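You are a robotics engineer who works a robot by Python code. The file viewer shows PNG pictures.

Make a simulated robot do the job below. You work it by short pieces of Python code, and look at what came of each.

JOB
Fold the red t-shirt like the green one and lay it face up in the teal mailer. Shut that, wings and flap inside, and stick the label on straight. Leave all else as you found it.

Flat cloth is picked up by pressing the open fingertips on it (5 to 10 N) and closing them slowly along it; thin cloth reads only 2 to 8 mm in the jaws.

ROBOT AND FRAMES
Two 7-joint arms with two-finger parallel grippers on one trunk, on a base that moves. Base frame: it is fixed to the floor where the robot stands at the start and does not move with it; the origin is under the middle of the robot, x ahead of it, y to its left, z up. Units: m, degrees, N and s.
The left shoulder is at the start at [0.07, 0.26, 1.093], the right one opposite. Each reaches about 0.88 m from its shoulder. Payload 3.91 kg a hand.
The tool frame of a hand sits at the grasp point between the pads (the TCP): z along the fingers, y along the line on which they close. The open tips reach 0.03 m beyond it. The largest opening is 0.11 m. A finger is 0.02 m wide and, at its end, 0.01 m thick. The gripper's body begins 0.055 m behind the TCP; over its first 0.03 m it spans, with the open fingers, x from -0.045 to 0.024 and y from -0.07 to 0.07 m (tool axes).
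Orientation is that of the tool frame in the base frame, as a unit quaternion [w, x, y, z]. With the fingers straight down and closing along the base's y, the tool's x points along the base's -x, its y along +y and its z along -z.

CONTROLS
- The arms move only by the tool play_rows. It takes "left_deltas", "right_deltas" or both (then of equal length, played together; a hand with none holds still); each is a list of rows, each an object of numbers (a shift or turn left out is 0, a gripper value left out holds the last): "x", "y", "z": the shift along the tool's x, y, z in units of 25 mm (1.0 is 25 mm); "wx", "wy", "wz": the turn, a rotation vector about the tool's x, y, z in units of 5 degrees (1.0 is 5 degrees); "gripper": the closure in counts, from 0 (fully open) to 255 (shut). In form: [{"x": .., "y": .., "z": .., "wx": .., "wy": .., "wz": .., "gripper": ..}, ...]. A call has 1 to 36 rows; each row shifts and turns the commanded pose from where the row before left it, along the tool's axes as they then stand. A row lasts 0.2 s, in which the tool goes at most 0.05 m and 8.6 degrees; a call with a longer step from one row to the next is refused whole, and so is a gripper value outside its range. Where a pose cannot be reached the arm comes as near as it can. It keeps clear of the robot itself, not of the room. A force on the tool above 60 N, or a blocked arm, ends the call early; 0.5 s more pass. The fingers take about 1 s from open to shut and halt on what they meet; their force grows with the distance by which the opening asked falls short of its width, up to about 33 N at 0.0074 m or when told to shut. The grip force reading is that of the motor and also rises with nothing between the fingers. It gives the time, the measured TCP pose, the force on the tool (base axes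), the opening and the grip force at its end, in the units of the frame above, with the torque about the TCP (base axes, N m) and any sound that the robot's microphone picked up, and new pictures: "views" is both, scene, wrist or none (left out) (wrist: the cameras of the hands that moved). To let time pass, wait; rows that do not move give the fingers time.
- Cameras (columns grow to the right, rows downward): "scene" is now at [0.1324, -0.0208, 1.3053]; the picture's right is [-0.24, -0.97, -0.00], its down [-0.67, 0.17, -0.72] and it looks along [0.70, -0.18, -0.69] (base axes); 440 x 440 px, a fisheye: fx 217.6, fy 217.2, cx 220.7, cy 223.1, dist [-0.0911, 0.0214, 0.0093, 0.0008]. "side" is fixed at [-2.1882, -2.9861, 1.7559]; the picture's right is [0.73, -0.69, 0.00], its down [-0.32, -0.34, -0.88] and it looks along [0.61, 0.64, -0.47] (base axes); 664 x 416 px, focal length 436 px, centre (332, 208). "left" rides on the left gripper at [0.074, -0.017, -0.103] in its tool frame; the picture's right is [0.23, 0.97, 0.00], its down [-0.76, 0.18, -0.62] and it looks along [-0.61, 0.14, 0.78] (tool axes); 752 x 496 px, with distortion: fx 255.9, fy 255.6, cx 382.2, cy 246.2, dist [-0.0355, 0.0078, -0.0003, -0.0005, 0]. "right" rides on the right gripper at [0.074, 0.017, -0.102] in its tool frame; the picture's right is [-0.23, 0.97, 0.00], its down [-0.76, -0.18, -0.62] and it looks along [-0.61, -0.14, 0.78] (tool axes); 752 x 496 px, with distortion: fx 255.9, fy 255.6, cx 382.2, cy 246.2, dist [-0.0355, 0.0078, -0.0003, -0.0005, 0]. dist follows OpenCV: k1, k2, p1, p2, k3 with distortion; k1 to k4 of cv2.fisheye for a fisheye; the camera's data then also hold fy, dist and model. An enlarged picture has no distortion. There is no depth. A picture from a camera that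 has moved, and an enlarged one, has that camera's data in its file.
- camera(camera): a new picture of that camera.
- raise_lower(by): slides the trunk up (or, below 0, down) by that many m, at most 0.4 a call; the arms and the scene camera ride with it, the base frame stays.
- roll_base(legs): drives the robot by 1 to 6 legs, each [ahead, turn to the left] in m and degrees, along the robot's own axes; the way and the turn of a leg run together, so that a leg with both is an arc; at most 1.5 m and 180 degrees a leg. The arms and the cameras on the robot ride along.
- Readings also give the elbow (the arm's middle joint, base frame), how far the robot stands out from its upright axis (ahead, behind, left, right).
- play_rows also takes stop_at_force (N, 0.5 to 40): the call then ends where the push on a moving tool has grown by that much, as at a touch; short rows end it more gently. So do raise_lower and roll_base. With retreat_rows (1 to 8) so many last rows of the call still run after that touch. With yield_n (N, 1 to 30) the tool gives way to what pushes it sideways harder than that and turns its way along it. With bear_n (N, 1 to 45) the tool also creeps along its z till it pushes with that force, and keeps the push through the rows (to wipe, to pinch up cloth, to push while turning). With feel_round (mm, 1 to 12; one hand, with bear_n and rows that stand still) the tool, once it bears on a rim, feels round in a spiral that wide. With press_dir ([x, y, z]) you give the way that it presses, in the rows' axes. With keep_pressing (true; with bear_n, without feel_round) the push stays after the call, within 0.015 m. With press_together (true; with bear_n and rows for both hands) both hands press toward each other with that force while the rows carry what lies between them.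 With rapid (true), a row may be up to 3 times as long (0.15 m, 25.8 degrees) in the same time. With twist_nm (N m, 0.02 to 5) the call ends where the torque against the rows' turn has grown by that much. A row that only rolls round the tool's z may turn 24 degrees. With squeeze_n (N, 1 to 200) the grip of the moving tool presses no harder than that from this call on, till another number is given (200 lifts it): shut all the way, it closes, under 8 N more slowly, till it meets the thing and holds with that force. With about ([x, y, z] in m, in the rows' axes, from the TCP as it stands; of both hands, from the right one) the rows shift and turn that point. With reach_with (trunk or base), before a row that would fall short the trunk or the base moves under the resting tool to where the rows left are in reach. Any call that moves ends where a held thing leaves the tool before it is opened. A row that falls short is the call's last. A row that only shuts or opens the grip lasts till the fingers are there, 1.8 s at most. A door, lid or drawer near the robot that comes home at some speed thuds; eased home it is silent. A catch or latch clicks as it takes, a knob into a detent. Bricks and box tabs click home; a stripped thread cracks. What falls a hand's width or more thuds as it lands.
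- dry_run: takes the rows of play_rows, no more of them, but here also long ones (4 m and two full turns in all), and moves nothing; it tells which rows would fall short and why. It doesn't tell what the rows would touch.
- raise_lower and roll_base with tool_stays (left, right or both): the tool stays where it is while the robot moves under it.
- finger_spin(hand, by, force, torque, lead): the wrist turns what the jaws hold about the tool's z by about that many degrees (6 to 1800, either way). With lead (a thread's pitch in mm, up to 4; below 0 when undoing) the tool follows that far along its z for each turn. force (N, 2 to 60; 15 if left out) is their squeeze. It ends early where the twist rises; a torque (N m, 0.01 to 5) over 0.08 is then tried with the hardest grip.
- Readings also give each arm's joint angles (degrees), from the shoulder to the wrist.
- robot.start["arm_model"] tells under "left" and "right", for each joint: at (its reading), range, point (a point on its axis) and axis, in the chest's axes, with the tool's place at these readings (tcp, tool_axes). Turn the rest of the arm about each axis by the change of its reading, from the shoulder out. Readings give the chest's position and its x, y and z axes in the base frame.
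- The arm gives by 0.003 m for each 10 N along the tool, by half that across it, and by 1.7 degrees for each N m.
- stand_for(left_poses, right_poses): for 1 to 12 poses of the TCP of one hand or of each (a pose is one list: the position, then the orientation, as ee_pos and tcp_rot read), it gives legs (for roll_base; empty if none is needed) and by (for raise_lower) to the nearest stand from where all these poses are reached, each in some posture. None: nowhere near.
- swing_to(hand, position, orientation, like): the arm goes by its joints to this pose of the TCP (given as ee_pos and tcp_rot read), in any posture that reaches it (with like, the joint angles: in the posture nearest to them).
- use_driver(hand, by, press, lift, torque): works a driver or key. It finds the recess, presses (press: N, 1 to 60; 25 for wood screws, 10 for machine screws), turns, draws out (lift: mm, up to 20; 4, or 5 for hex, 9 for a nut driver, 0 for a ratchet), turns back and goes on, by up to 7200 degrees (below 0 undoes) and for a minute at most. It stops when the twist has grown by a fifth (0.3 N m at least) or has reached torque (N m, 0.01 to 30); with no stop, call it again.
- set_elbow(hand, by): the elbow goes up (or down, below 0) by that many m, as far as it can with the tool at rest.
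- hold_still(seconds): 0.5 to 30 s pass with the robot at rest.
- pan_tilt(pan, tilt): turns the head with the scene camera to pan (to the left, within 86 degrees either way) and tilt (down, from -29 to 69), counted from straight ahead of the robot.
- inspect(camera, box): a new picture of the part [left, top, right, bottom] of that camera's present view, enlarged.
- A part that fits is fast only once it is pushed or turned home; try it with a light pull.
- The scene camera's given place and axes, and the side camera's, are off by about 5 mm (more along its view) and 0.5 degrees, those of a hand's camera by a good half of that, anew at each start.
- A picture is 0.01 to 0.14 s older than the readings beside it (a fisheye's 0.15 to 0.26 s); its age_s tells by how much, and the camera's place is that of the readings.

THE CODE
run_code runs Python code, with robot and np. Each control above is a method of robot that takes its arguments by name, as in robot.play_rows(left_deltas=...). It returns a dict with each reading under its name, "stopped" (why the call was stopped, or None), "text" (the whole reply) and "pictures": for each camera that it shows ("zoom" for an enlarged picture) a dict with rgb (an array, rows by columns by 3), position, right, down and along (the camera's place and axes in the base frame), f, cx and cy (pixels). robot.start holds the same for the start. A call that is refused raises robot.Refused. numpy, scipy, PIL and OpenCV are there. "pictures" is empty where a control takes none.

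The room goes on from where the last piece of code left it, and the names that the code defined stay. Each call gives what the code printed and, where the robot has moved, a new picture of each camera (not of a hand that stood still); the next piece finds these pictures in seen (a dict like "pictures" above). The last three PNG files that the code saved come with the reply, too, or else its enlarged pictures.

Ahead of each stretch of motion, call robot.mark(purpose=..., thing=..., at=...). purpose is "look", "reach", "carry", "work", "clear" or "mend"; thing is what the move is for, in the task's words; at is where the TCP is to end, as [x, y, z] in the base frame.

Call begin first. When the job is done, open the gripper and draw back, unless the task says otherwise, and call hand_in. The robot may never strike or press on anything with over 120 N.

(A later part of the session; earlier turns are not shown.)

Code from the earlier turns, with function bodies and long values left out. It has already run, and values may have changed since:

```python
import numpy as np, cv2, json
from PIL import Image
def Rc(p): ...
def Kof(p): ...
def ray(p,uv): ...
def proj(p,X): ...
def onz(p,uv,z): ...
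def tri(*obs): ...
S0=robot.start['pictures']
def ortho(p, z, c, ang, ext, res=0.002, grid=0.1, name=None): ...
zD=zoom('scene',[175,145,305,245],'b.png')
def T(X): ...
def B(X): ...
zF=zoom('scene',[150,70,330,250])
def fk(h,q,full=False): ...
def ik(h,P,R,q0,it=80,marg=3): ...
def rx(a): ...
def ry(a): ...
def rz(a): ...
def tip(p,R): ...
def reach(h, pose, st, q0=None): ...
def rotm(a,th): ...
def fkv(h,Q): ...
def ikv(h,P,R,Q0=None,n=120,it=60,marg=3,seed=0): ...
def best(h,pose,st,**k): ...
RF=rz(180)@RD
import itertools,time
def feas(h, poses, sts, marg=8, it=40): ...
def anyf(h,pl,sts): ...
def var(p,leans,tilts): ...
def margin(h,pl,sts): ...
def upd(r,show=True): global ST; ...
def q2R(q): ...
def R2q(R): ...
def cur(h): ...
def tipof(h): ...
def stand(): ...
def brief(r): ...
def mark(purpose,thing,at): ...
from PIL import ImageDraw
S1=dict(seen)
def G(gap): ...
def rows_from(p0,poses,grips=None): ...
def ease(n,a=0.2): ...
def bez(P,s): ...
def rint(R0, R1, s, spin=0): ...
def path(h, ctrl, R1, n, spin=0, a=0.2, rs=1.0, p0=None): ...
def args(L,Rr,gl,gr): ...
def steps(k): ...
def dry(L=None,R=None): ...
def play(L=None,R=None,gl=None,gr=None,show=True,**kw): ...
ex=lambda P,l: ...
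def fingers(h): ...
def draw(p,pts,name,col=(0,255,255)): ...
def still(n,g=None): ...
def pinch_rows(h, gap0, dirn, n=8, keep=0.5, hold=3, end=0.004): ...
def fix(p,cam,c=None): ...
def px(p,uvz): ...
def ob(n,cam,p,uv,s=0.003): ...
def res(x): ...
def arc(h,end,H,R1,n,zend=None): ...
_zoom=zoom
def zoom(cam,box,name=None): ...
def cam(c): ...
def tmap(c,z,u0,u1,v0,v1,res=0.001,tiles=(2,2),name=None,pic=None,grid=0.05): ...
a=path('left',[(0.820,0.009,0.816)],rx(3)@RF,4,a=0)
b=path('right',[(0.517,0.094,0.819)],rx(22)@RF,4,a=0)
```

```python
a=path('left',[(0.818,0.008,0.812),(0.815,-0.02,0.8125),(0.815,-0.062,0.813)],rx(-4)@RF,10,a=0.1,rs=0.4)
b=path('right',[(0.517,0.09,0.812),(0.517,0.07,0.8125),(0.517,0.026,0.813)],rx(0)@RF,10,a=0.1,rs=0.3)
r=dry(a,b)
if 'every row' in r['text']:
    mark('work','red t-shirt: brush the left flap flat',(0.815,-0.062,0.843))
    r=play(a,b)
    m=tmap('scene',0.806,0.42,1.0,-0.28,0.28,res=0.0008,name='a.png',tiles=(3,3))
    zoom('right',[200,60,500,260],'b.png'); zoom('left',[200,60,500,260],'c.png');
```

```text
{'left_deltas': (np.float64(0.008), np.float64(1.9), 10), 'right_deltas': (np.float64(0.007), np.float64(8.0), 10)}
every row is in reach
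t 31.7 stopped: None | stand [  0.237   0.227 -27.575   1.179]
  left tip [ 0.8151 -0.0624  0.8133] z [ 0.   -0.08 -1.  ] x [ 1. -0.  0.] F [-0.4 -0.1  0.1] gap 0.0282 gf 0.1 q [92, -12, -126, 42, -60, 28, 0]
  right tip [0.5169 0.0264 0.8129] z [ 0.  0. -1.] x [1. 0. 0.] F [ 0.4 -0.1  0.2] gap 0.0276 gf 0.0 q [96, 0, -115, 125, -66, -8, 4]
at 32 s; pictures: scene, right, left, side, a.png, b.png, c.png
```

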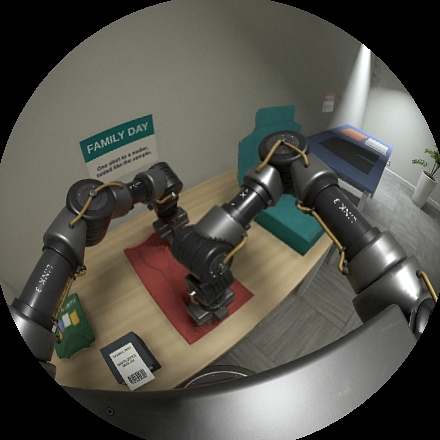

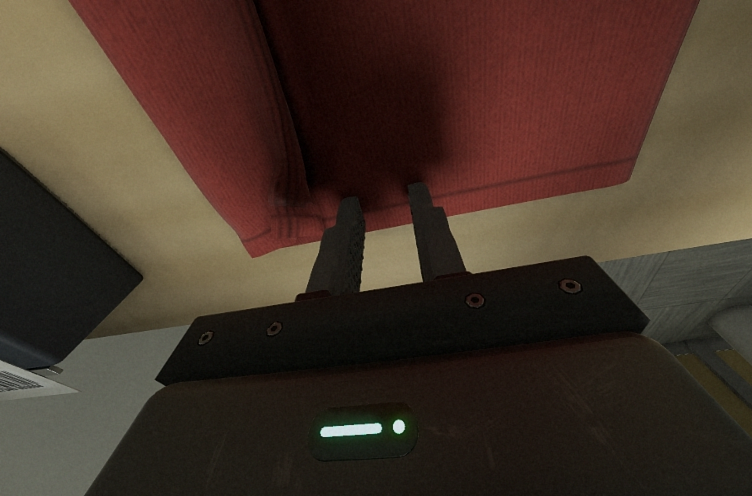

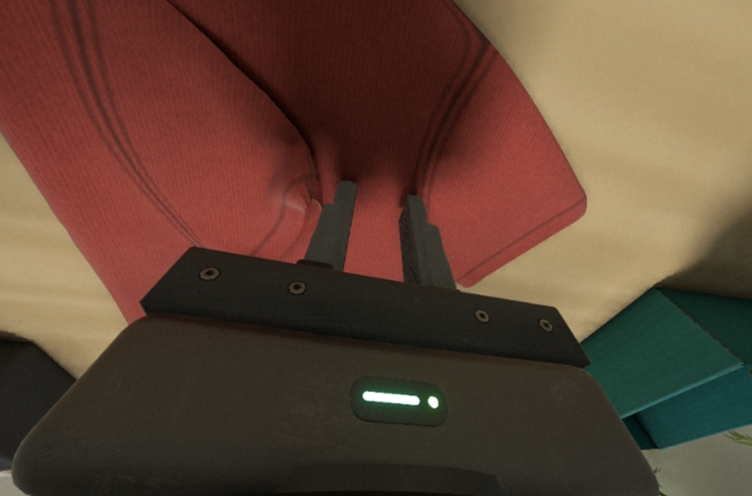

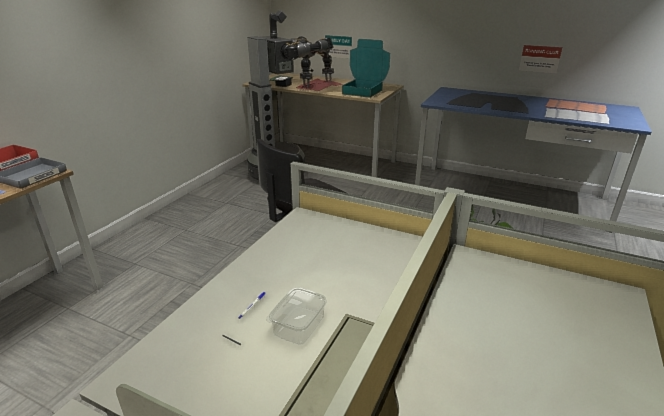

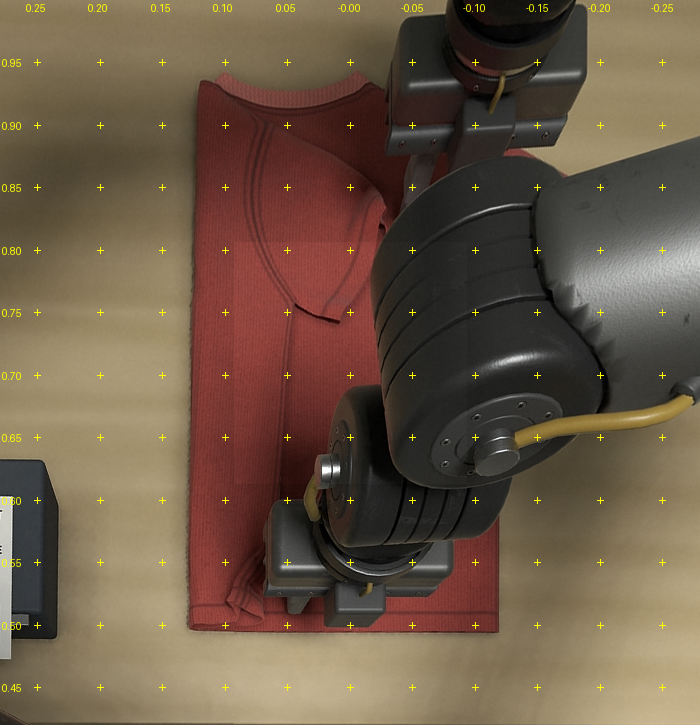

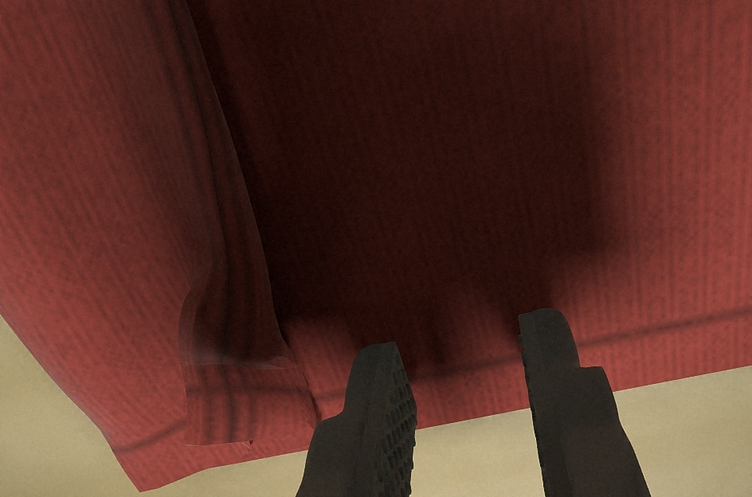

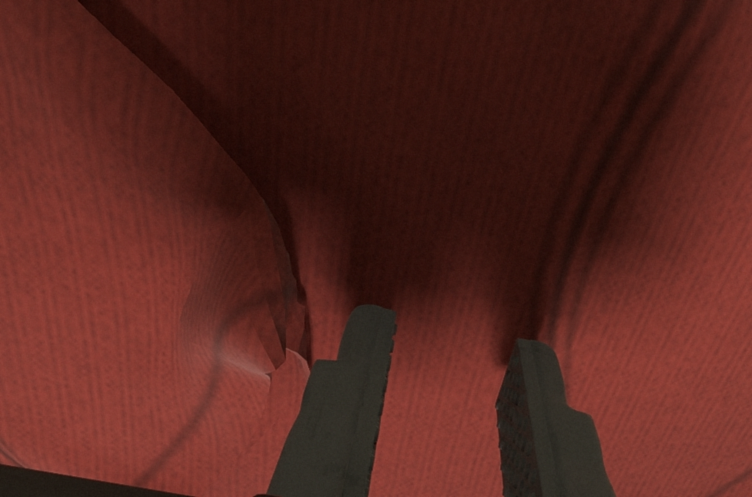

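```python
st=stand(); print(st)
c=[]
for hd in(-44,-47,-50,-53):
    for fw in(0,0.03,0.06):
        for z in(1.12,1.18):
            m_=np.radians((hd+st[2])/2); c.append((st[0]+fw*np.cos(m_),st[1]+fw*np.sin(m_),hd,z))
PLs=[('left',tip((0.82,-0.183,0.802),RF)),('left',tip((0.82,-0.047,0.90),RF)),('left',tip((0.82,0.06,0.82),rx(-25)@RF)),('left',tip((0.82,0.14,0.817),RF)),
('right',tip((0.517,-0.098,0.802),RF)),('right',tip((0.517,-0.02,0.82),rx(-20)@RF)),('right',tip((0.517,-0.02,0.82),RF)),('right',tip((0.517,0.05,0.813),RF))]
A=np.array([margin(h,[p],c) for h,p in PLs]).T
for s,a in zip(c,A): print(np.round(s,3),a.astype(int))
```

```text
(np.float64(0.2374381148240159), np.float64(0.22716787103113295), np.float64(-27.575020379475504), np.float64(1.1787))
[  0.237   0.227 -44.      1.12 ] [ 0 16 16 16 16  0 16  8]
[  0.237   0.227 -44.      1.18 ] [ 0 16 16 16 16  0 16  8]
[  0.262   0.21  -44.      1.12 ] [16 16 16 16 16  0 16  4]
[  0.262   0.21  -44.      1.18 ] [12 16 16 16 16  0 12  4]
[  0.286   0.192 -44.      1.12 ] [16 16 16 16 16  0 12  4]
[  0.286   0.192 -44.      1.18 ] [16 16 16 16 16  0 12  4]
[  0.237   0.227 -47.      1.12 ] [ 4 16 16 16 16  0 12  4]
[  0.237   0.227 -47.      1.18 ] [ 0 16 16 16 16  0 12  4]
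[  0.261   0.209 -47.      1.12 ] [16 16 16 16 16  0 12  4]
[  0.261   0.209 -47.      1.18 ] [16 16 16 16 16  0 12  4]
[  0.285   0.191 -47.      1.12 ] [16 16 12 12 16  0 12  0]
[  0.285   0.191 -47.      1.18 ] [16 16 16 16 16  0 12  0]
[  0.237   0.227 -50.      1.12 ] [16 16 16 16 16  0 12  4]
[  0.237   0.227 -50.      1.18 ] [16 16 16 16 16  0  8  0]
[  0.261   0.208 -50.      1.12 ] [16 16 16 16 16  0  8  0]
[  0.261   0.208 -50.      1.18 ] [16 16 16 16 16  0  8  0]
[  0.284   0.19  -50.      1.12 ] [16 16 12 12 16  0  8  0]
[  0.284   0.19  -50.      1.18 ] [16 16 16 16 16  0  8  0]
[  0.237   0.227 -53.      1.12 ] [16 16 16 12 16  0  8  0]
[  0.237   0.227 -53.      1.18 ] [16 16 16 16 16  0  8  0]
[  0.26    0.208 -53.      1.12 ] [16 16 16 12 16  0  8  0]
[  0.26    0.208 -53.      1.18 ] [16 16 16 16 16  0  8  0]
[  0.283   0.188 -53.      1.12 ] [16 16  8  8 16  0  8  0]
[  0.283   0.188 -53.      1.18 ] [16 16 12 12 16  0  4  0]
at 32 s; pictures: none, as the robot has not moved
```

```python
zM=zoom('scene',[225,95,345,215],'a.png')
Image.fromarray(cv2.resize(S1['scene']['rgb'][95:265,225:355],None,fx=5,fy=5,interpolation=cv2.INTER_CUBIC)).save('b.png')
```

```text
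at 32 s; pictures: a.png, b.png
```

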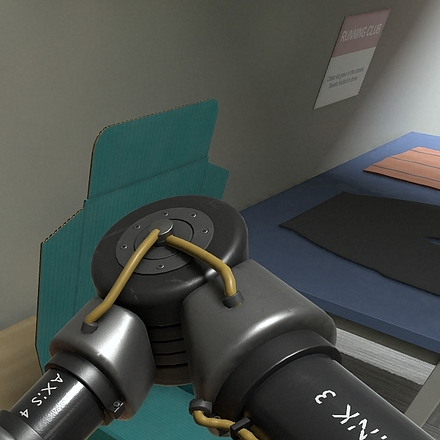

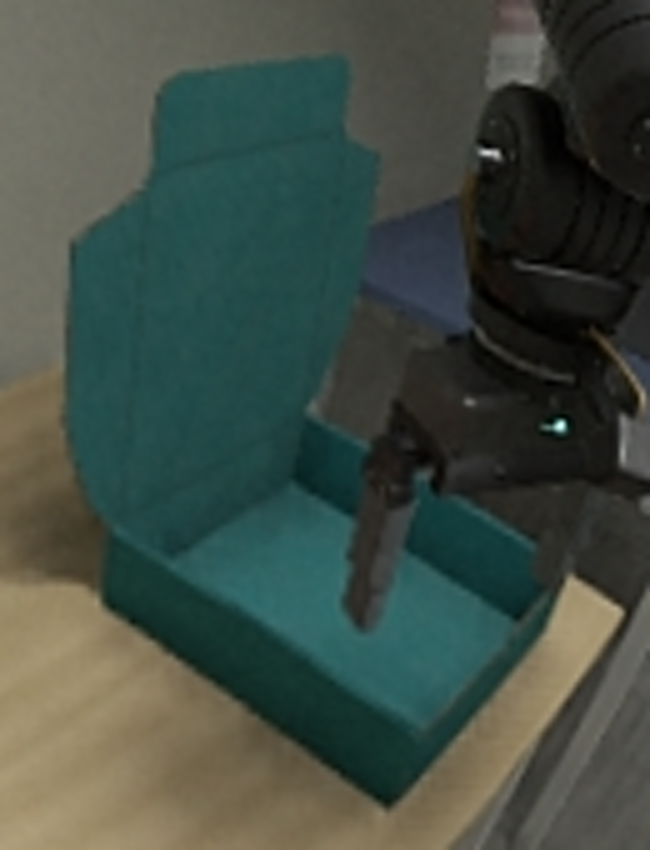

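```python
s1=fix(S1['scene'],'scene'); zFf=fix(zF,'scene'); zDf=fix(zD,'scene')
def s1uv(x,y): return ((x+.5)/5-.5+225,(y+.5)/5-.5+95)
MB={}
for n,obs in {'wingL':[(zFf,(51,177)),(zM,(42,243))],'wingR':[(zFf,(228,147)),(zM,(228,171))],'lidTL':[(zFf,(87,153)),(zM,(84,203))],'lidTR':[(zFf,(204,135)),(zM,(208,160))],
  'FLtop':[(zDf,(186,299)),(s1,s1uv(418,738))],'FLbot':[(zDf,(182,356)),(s1,s1uv(388,810))],'BLbot':[(zDf,(46,223)),(s1,s1uv(102,600))],'BLtop':[(zDf,(38,172)),(s1,s1uv(108,530))],'BRin':[(zDf,(210,159)),(s1,s1uv(293,483))]}.items():
    X,e=tri(*obs); MB[n]=T(X); print(n,T(X),e)
print(T(onz(zDf,[(182,356),(364,260),(46,223)],0.80)), T(onz(zDf,[(186,299),(379,206),(38,172),(213,108)],0.88)))
print(T(onz(fix(S0['scene'],'scene'),[(313,203),(178,280),(33,353)],0.80)),T(onz(s1,[s1uv(628,610)],0.8)))
```

```text
wingL [ 0.7668 -0.3034  1.1423] [0.0009, 0.0009]
wingR [ 0.7661 -0.6949  1.1404] [0.0001, 0.0001]
lidTL [ 0.7711 -0.3755  1.1674] [0.0001, 0.0001]
lidTR [ 0.7646 -0.6259  1.1684] [0.0001, 0.0001]
FLtop [ 0.479  -0.3661  0.877 ] [0.0009, 0.0009]
FLbot [ 0.4771 -0.3629  0.8   ] [0.0001, 0.0001]
BLbot [ 0.7754 -0.3655  0.7988] [0.0028, 0.0028]
BLtop [ 0.7733 -0.363   0.8769] [0.0017, 0.0017]
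BRin [ 0.7702 -0.639   0.7994] [0.0001, 0.0001]
[[ 0.4772 -0.363   0.8   ]
 [ 0.4744 -0.6411  0.8   ]
 [ 0.7704 -0.362   0.8   ]] [[ 0.4773 -0.3651  0.88  ]
 [ 0.4737 -0.6394  0.88  ]
 [ 0.7661 -0.359   0.88  ]
 [ 0.7707 -0.6389  0.88  ]]
[[ 0.4196 -0.7418  0.8   ]
 [ 0.4272 -0.1411  0.8   ]
 [ 0.4131  0.4162  0.8   ]] [[ 0.4202 -0.7559  0.8   ]]
at 32 s; pictures: none, as the robot has not moved
```

```python
mark('reach','red t-shirt, right sleeve and right hem corner',(0.82,-0.186,0.86))
a=path('left',[(0.813,-0.065,0.845),(0.80,-0.07,0.86)],RF,8); b=path('right',[(0.517,0.02,0.86),(0.516,-0.06,0.86),(0.515,-0.098,0.835)],RF,8)
r=dry(a,b)
if 'every row' in r['text']:
    r=play(a,b,gl=G(0.032),gr=G(0.030))
    r=upd(robot.roll_base(legs=[[0.03,-17.5]],tool_stays='both'))
    a=path('left',[(0.815,-0.15,0.865),(0.822,-0.186,0.835)],RF,7)
    r=dry(a+[tip((0.822,-0.19,0.80),RF)],None)
    if 'every row' in r['text']: r=play(a,None)
    m=tmap('scene',0.806,0.42,1.0,-0.28,0.28,res=0.0008,name='a.png',tiles=(3,3))
```

```text
{'left_deltas': (np.float64(0.007), np.float64(0.6), 8), 'right_deltas': (np.float64(0.021), np.float64(0.0), 8)}
every row is in reach
t 33.8 stopped: None | stand [  0.237   0.227 -27.575   1.178]
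  left tip [ 0.7998 -0.07    0.8603] z [ 0. -0. -1.] x [1. 0. 0.] F [0.1 0.3 0.1] gap 0.0324 gf 0.1 q [97, -17, -129, 38, -66, 36, -1]
  right tip [ 0.5154 -0.0983  0.836 ] z [ 0.  0. -1.] x [1. 0. 0.] F [ 0.   0.  -0.2] gap 0.0306 gf 0.1 q [101, 21, -117, 127, -65, -5, -15]
t 37.4 stopped: None | stand [  0.261   0.21  -44.64    1.178]
  left tip [ 0.8022 -0.0657  0.8605] z [ 0. -0. -1.] x [1.   0.01 0.  ] F [-0.1 -0.3  0.4] gap 0.0324 gf 0.0 q [100, 19, -115, 85, -69, 11, 21]
  right tip [ 0.5176 -0.0963  0.8357] z [ 0.  0. -1.] x [1.   0.01 0.  ] F [0.  0.1 0.1] gap 0.0306 gf 0.1 q [100, 2, -113, 115, -65, 0, -24]
{'left_deltas': (np.float64(0.035), np.float64(0.1), 8)}
every row is in reach
t 39.1 stopped: None | stand [  0.261   0.209 -44.63    1.178]
  left tip [ 0.8215 -0.186   0.8351] z [-0.  0. -1.] x [ 1. -0. -0.] F [0.1 0.2 0.2] gap 0.0324 gf 0.1 q [93, -8, -131, 33, -67, 35, 2]
  right tip [ 0.5174 -0.0967  0.8357] z [ 0.  0. -1.] x [1.   0.01 0.  ] F [ 0.1 -0.  -0.1] gap 0.0306 gf 0.1 q [100, 2, -113, 115, -65, 0, -24]
at 39 s; pictures: scene, right, left, side, a.png
```

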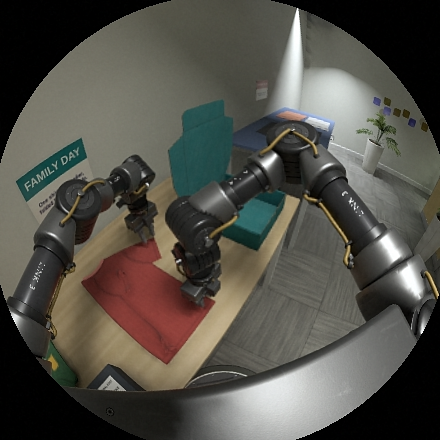

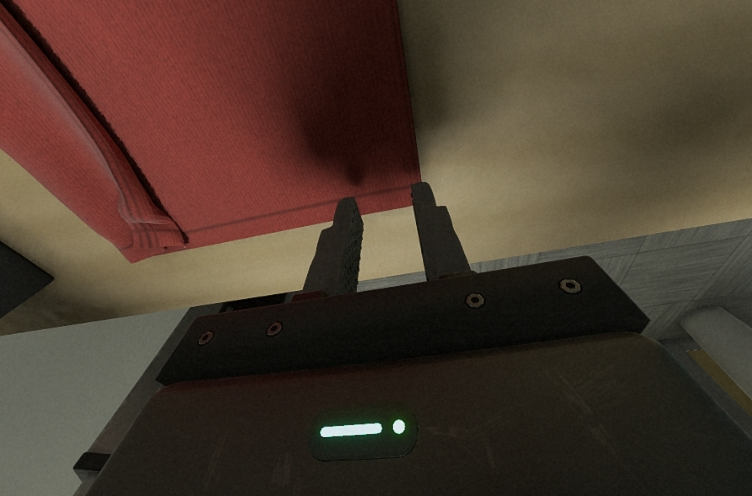

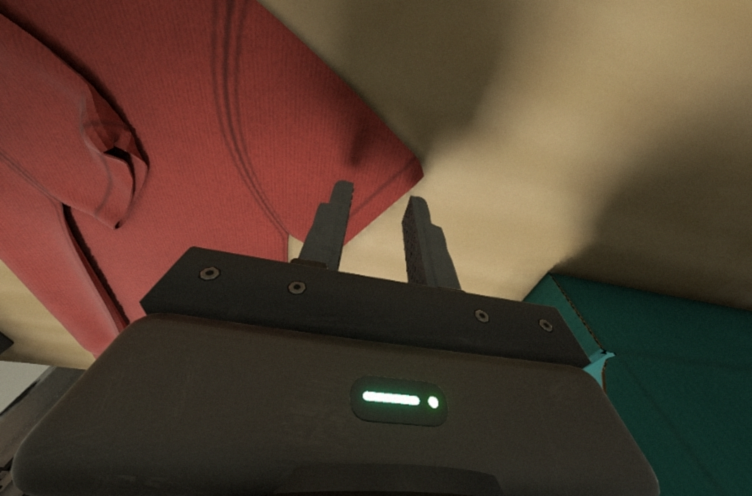

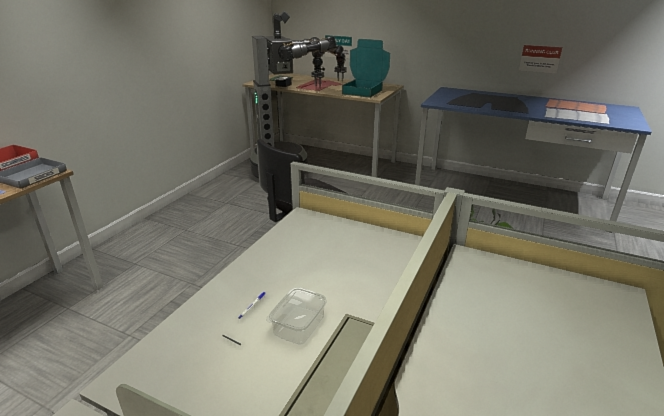

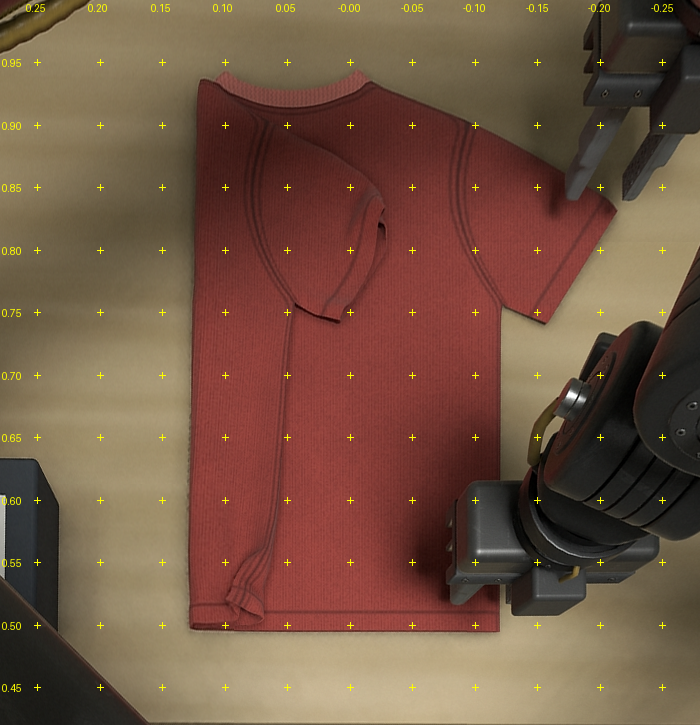

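```python
pl=cam('left'); pr=cam('right')
print('L',T(onz(pl,[(424,175),(289,233)],0.805)))
print('R',T(onz(pr,[(397,0),(419,180),(370,214),(131,263),(0,148)],0.805)))
zoom('right',[90,150,230,280],'a.png'); zoom('scene',[150,335,185,370],'b.png'); zoom('left',[300,120,460,250],'c.png');
```

```text
L [[ 0.8337 -0.2151  0.805 ]
 [ 0.7615 -0.1243  0.805 ]]
R [[ 0.6076 -0.1215  0.805 ]
 [ 0.5146 -0.1194  0.805 ]
 [ 0.4956 -0.08    0.805 ]
 [ 0.4932  0.1421  0.805 ]
 [ 0.597   0.1432  0.805 ]]
at 39 s; pictures: a.png, b.png, c.png
```

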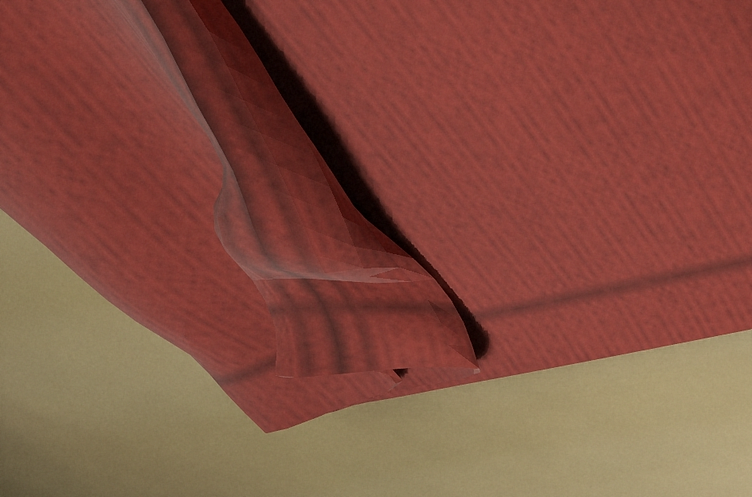

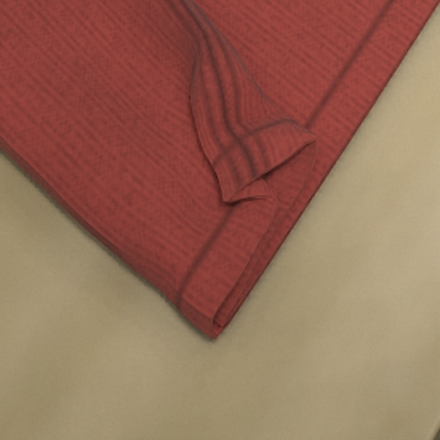

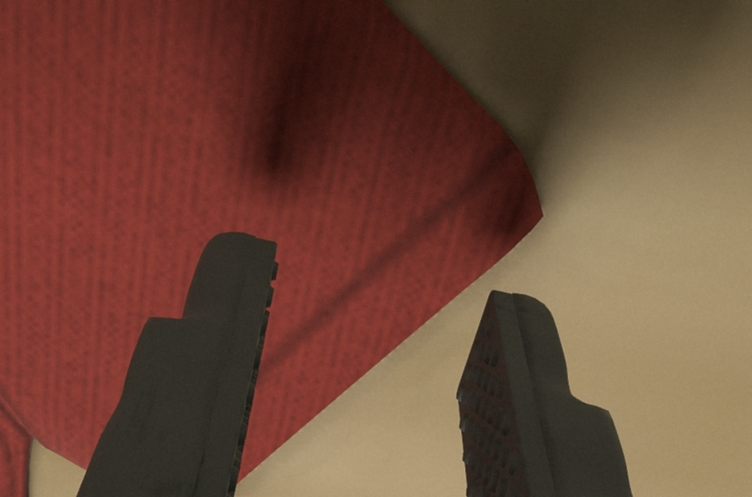

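```python
def down_rows(h,xy,z,n=4,hold=4,R=RF):
    P=path(h,[(xy[0],xy[1],tipof(h)[2]-0.012),(xy[0],xy[1],z)],R,n,a=0,rs=0.6)
    return rows_from(cur(h),P)+still(hold)
mark('work','red t-shirt: pinch right sleeve and hem corner',(0.822,-0.173,0.832))
a=down_rows('left',(0.822,-0.187),0.811)+pinch_rows('left',0.0324,(0,1,0),n=6)
b=down_rows('right',(0.512,-0.099),0.811)+pinch_rows('right',0.0306,(0,1,0),n=6)
r=upd(robot.play_rows(left_deltas=a,right_deltas=b,bear_n=7))
zl=zoom('left',[280,100,480,260],'a.png'); zr=zoom('right',[280,120,480,280],'b.png')
```

```text
t 42.7 stopped: None | stand [  0.261   0.21  -44.635   1.178]
  left tip [ 0.8223 -0.174   0.8025] z [ 0. -0. -1.] x [1. 0. 0.] F [ 0.5 -1.7  6.5] gap 0.003 gf 21.9 q [90, -4, -126, 37, -66, 28, 3]
  right tip [ 0.5121 -0.0862  0.8024] z [ 0.  0. -1.] x [1. 0. 0.] F [-0.4 -1.6  5.9] gap 0.0039 gf 32.2 q [95, 1, -115, 114, -65, -5, -23]
at 43 s; pictures: scene, right, left, side, a.png, b.png
```

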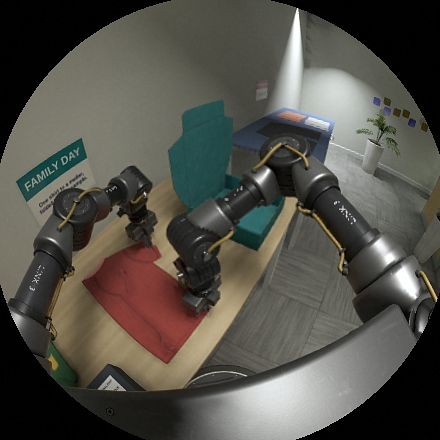

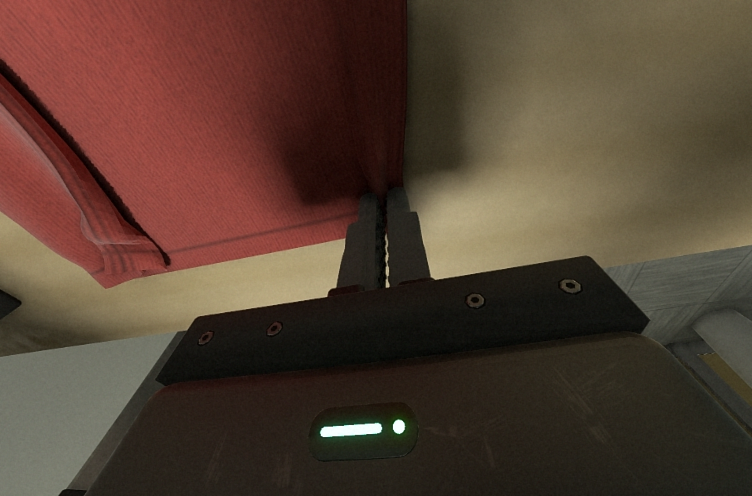

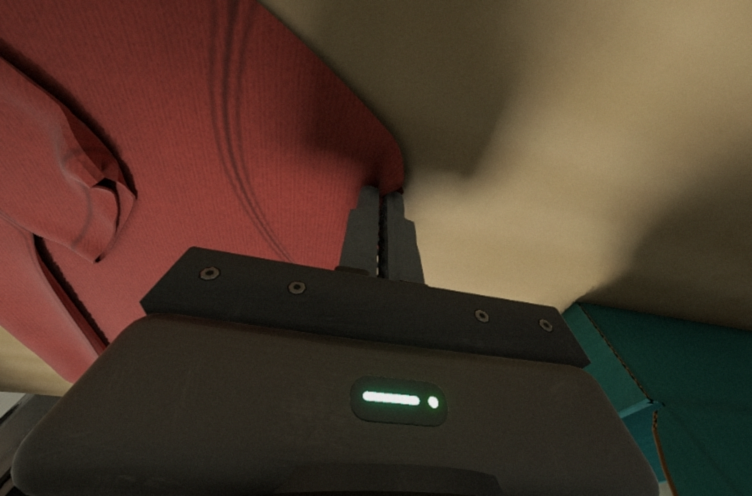

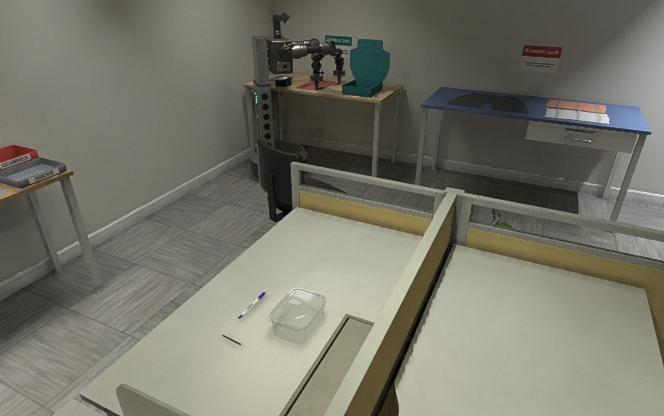

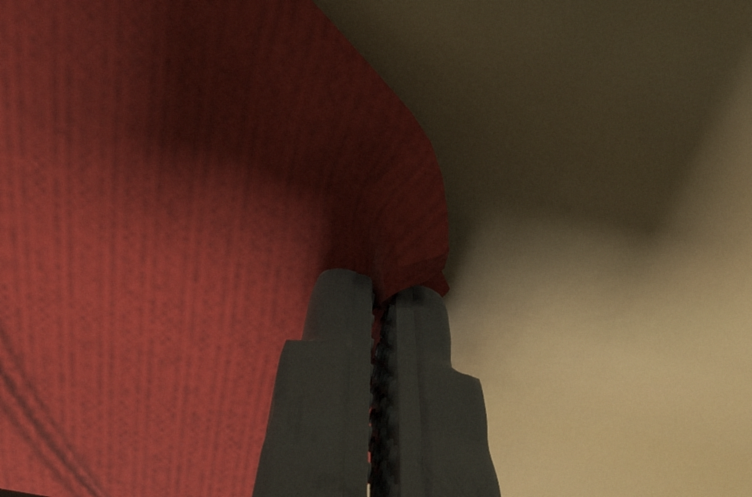

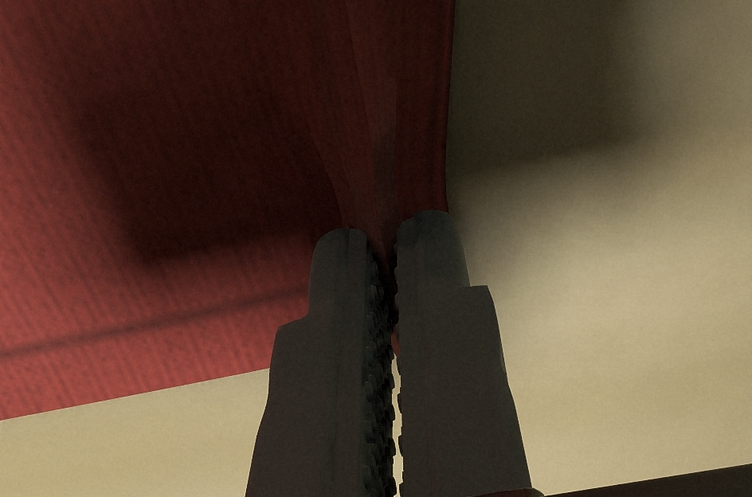

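```python
a=arc('left',(0.822,0.061,0.824),0.085,rx(-33)@RF,20)
b=arc('right',(0.512,-0.019,0.817),0.028,rx(-6)@RF,20)
r=dry(a,b)
mark('work','red t-shirt: fold the right side in',(0.822,0.077,0.85))
if 'every row' in r['text']:
    r=play(a,b)
    m=tmap('scene',0.806,0.42,1.0,-0.2,0.24,res=0.0008,name='a.png',tiles=(3,2))
    zoom('right',[260,80,500,260],'b.png'); zoom('left',[260,80,500,260],'c.png');
```

```text
{'left_deltas': (np.float64(0.02), np.float64(1.8), 20), 'right_deltas': (np.float64(0.006), np.float64(0.3), 20)}
every row is in reach
t 47.2 stopped: None | stand [  0.262   0.21  -44.635   1.178]
  left tip [0.8224 0.0627 0.8205] z [-0.   -0.55 -0.84] x [ 1. -0. -0.] F [-0.3 -0.1  0.2] gap 0.0027 gf 20.8 q [85, 64, -108, 119, -36, -15, -1]
  right tip [ 0.5122 -0.0182  0.8144] z [-0.  -0.1 -1. ] x [ 1.  0. -0.] F [0.2 0.2 0.6] gap 0.0039 gf 32.3 q [97, -14, -113, 116, -71, -5, -7]
at 47 s; pictures: scene, right, left, side, a.png, b.png, c.png
```

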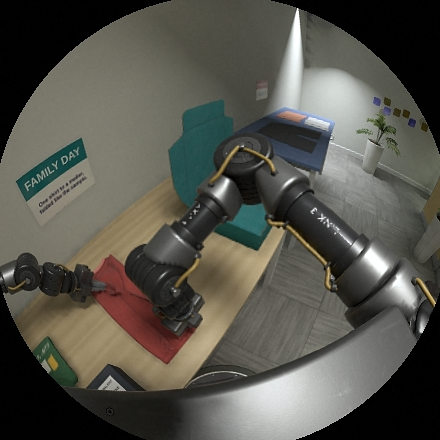

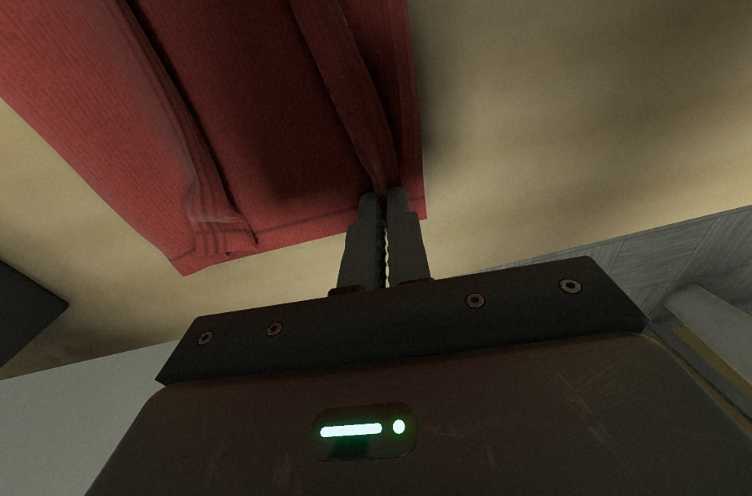

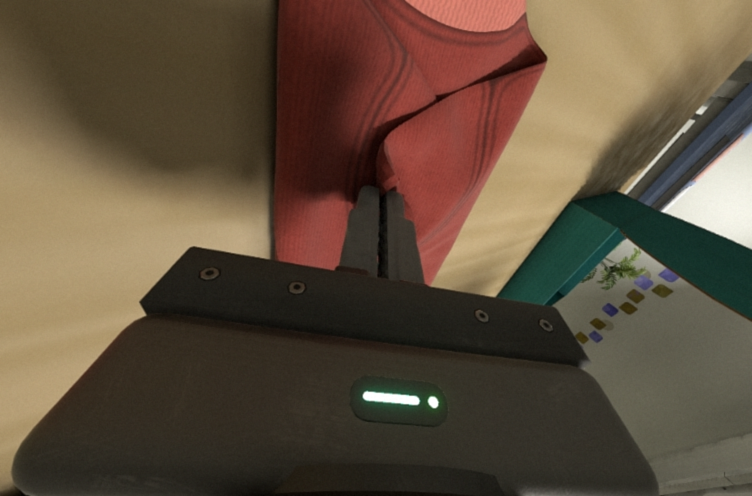

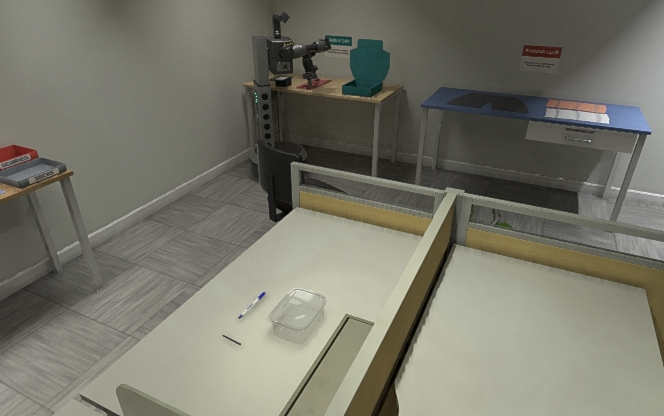

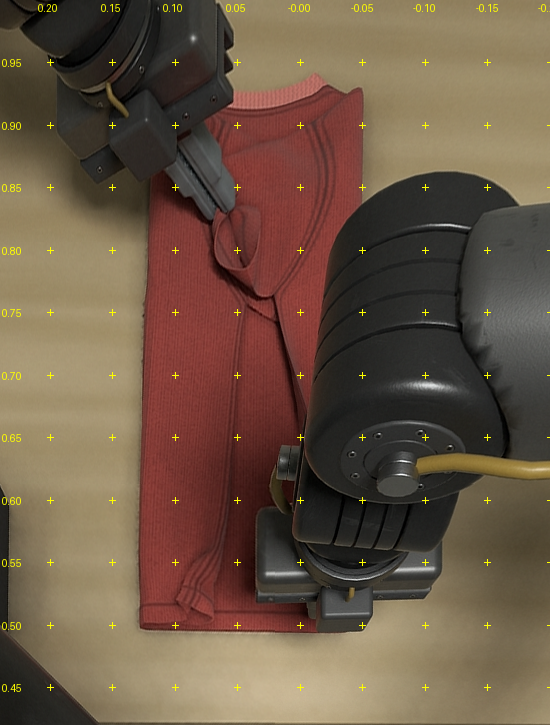

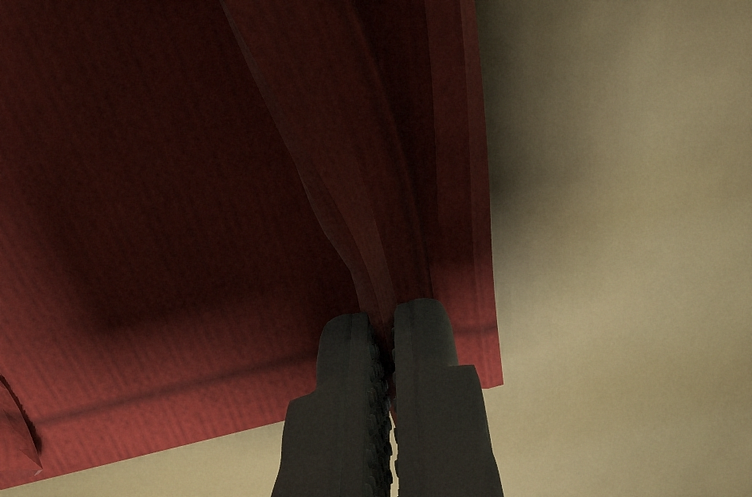

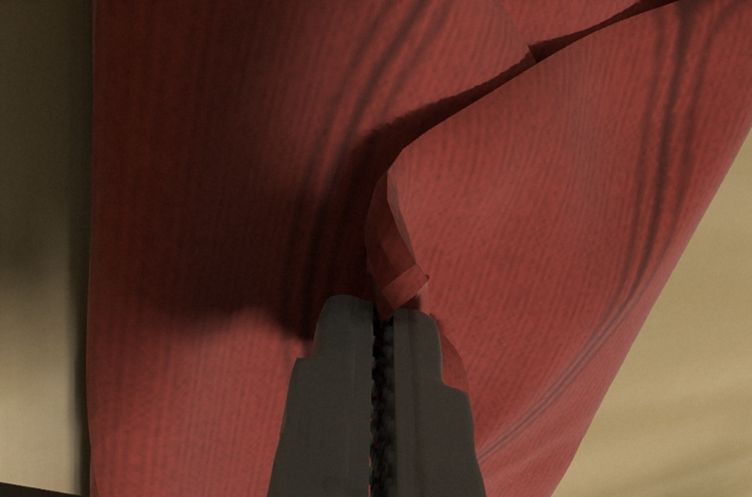

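```python
def brush(u,pts,gaps,tilts,sgn):
    # pts: (v,z) of the trailing finger's inner tip edge; sgn: travel along v
    out=[]
    for (v,z),g,t in zip(pts,gaps,tilts):
        R=rx(t)@RF; ydir=-R[:,1]*sgn      # from the trailing finger to the leading one
        out.append(tip(np.array([u,v,z])+ydir*g/2,R))
    return out
gaps=[0.012,0.018,0.022]+[0.022]*9
a=brush(0.818,[(0.0615,0.8215),(0.0615,0.8215),(0.062,0.821),(0.064,0.819),(0.071,0.820),(0.079,0.824),(0.087,0.827),(0.096,0.826),(0.105,0.823),(0.113,0.823),(0.120,0.832),(0.122,0.85)],gaps,[-27,-20,-13,-6,-2,0,0,0,0,0,0,0],1)
b=brush(0.513,[(-0.020,0.814),(-0.020,0.814),(-0.0195,0.813),(-0.018,0.8125),(-0.011,0.814),(-0.003,0.819),(0.005,0.822),(0.013,0.821),(0.022,0.817),(0.030,0.816),(0.035,0.828),(0.036,0.85)],gaps,[-4,-2,0,0,0,0,0,0,0,0,0,0],1)
r=dry(a,b)
mark('clear','red t-shirt, right side',(0.818,0.133,0.88))
if 'every row' in r['text']:
    r=play(a,b,gl=[G(g) for g in gaps],gr=[G(g) for g in gaps])
    m=tmap('scene',0.806,0.42,1.0,-0.2,0.24,res=0.0008,name='a.png',tiles=(3,2))
    zoom('right',[220,40,540,260],'b.png'); zoom('left',[260,40,580,260],'c.png');
```

```text
{'left_deltas': (np.float64(0.018), np.float64(7.0), 12), 'right_deltas': (np.float64(0.022), np.float64(2.0), 12)}
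every row is in reach
t 50.1 stopped: None | stand [  0.261   0.21  -44.635   1.177]
  left tip [0.8175 0.1328 0.8503] z [ 0.01  0.   -1.  ] x [1.   0.   0.01] F [0.1 0.2 0.2] gap 0.0216 gf 0.0 q [101, 49, -114, 118, -73, -1, 22]
  right tip [0.5132 0.0474 0.8497] z [ 0.   -0.01 -1.  ] x [ 1. -0.  0.] F [-0.  -0.3  0.4] gap 0.0219 gf 0.0 q [99, -18, -105, 117, -71, 0, -1]
at 50 s; pictures: scene, right, left, side, a.png, b.png, c.png
```

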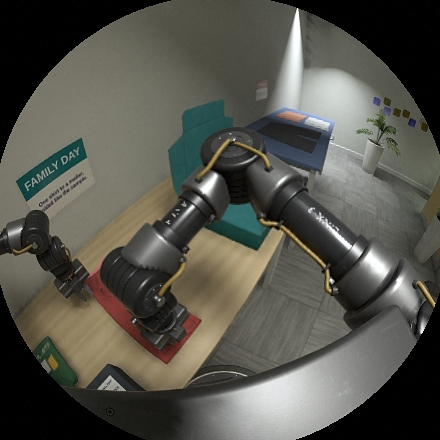

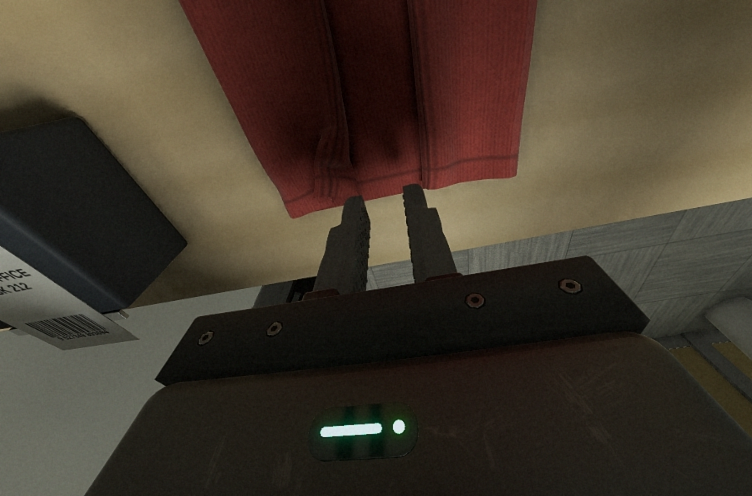

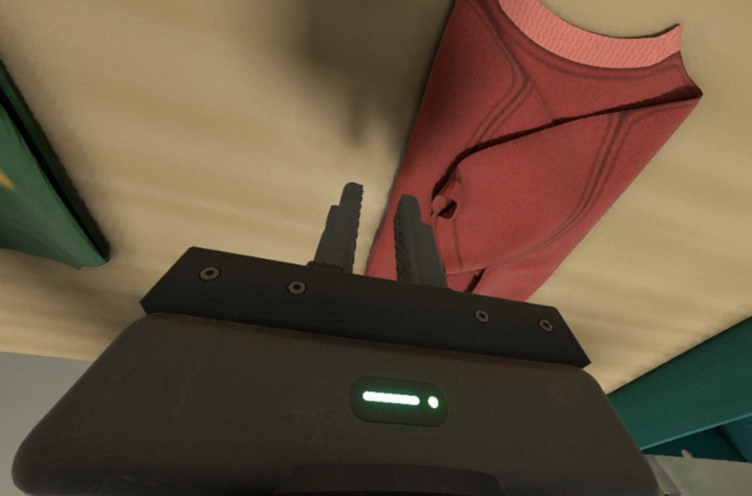

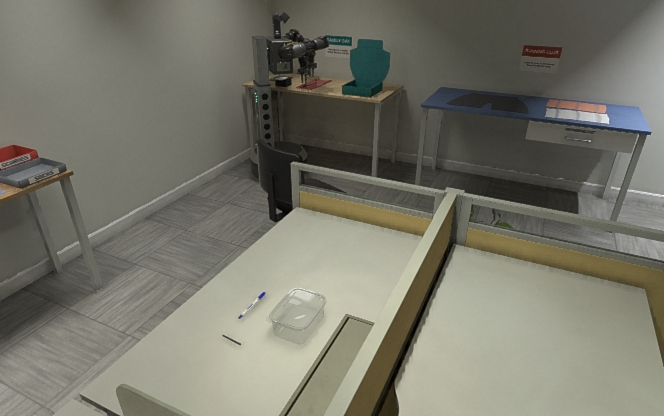

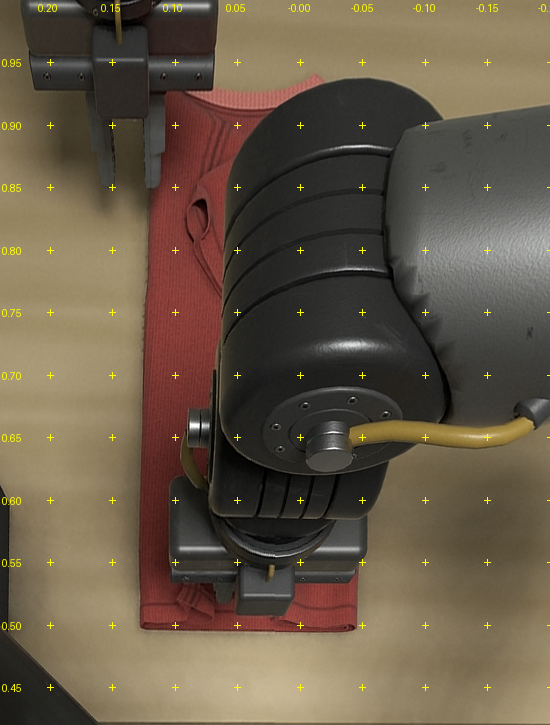

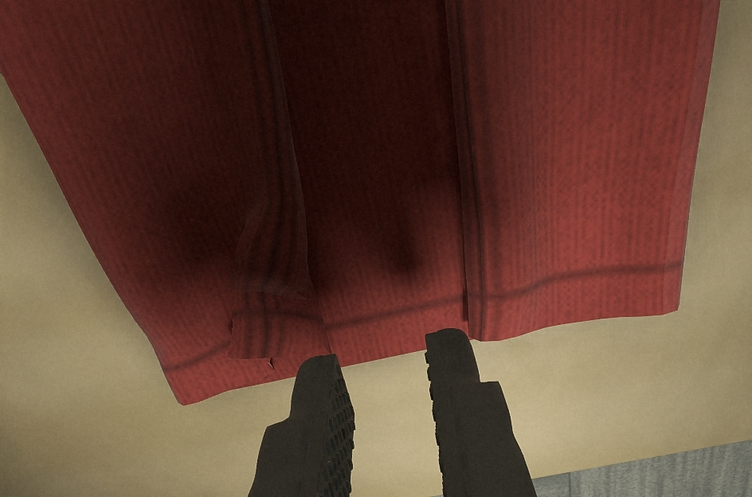

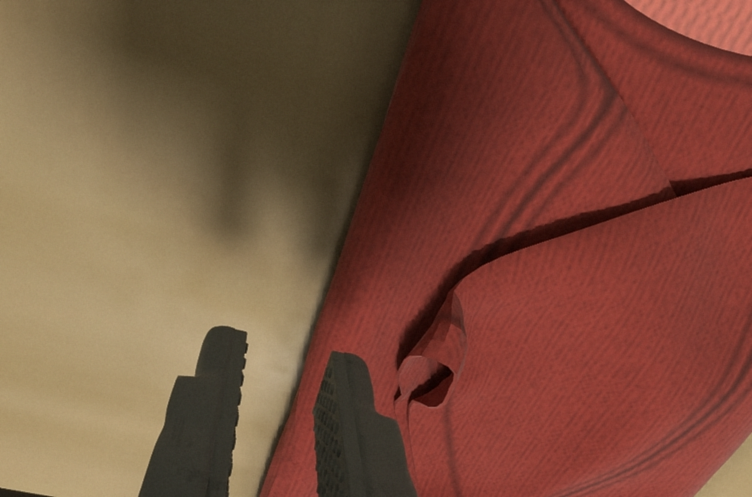

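```python
RLo=rz(90)@RF; RRo=rz(-90)@RF     # cameras outward
SEEDS=np.array([[110,10,-125,85,-50,20,0],[100,-5,-110,110,-60,0,0],[80,20,-90,110,-60,-20,0],[110,30,-135,120,-10,0,0.],[120,40,-130,120,20,0,0.],[50,20,-70,120,-60,-50,0.]]); SEEDS[:,6]=80
c=list(itertools.product([0.2,0.23,0.26,0.29],[0.04,0.1,0.16,0.21],[-25,-20,-15,-10,-5,0],[1.12,1.18,1.26]))
def PP(l):
    return [('left',tip((0.912,0.108,0.804),RLo)),('right',tip((0.908,-0.036,0.804),RRo)),
    ('left',tip((0.54,0.108,0.83),ry(-20)@rx(-l)@RLo)),('right',tip((0.54,-0.036,0.83),ry(-20)@rx(l)@RRo)),
    ('left',tip((0.48,0.108,0.825),rx(-l)@RLo)),('right',tip((0.48,-0.036,0.825),rx(l)@RRo)),
    ('left',tip((0.52,0.108,0.81),RLo)),('right',tip((0.52,-0.036,0.81),RRo))]
A=np.array([margin(h,[p],c) for h,p in PP(10)]).T
for i in np.argsort(-A.min(1)-0.01*A.sum(1))[:25]: print(c[i],A[i].astype(int))
```

```text
(0.23, 0.21, -25, 1.26) [16  0  0 16 12 16 16 16]
(0.2, 0.16, -25, 1.26) [16  0  0 16  8 16 16 16]
(0.23, 0.16, -25, 1.26) [16  0  0 16  4 16 16 16]
(0.2, 0.21, -20, 1.26) [ 0  0  4 16 16 16 16 16]
(0.2, 0.21, -25, 1.18) [16  0  0 12  8 12 16 16]
(0.23, 0.16, -20, 1.26) [16  0  0 12  8 12 16 16]
(0.2, 0.21, -25, 1.26) [ 0  0  0 16 16 16 16 16]
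(0.2, 0.1, -20, 1.26) [16  0  0 16  4 16 12 16]
(0.2, 0.16, -20, 1.26) [ 0  0  0 16 12 16 16 16]
(0.2, 0.16, -15, 1.26) [ 0  0  4 12 16 12 16 16]
(0.2, 0.21, -15, 1.26) [ 0  0  4 12 16 12 12 16]
(0.23, 0.1, -20, 1.26) [16  0  0 12  0 16 12 16]
(0.2, 0.1, -15, 1.26) [ 0  0  0 16  8 16 16 16]
(0.2, 0.1, -10, 1.26) [ 0  0  8 12  8 12 16 16]
(0.2, 0.16, -10, 1.26) [ 0  0  8  8 16  8 16 16]
(0.2, 0.1, -5, 1.26) [ 0  0  8  8 12  8 16 16]
(0.2, 0.04, -15, 1.26) [16  0  0 16  0 16  8 12]
(0.2, 0.1, -25, 1.26) [16  0  0 16  0 16  8 12]
(0.26, 0.21, -25, 1.26) [16  0  0  8  4 12 12 16]
(0.2, 0.04, -5, 1.26) [ 0  0  4 12  8 12 16 16]
(0.23, 0.1, -25, 1.26) [16  0  0 16  0 16  8 12]
(0.23, 0.1, -15, 1.26) [16  0  0  8  4 12 12 16]
(0.23, 0.04, -15, 1.26) [16  0  0 12  0 16  8 12]
(0.26, 0.21, -20, 1.26) [16  0  0  8  8  8  8 16]
(0.26, 0.16, -20, 1.26) [16  0  0  8  4  8 12 16]
at 50 s; pictures: none, as the robot has not moved
```

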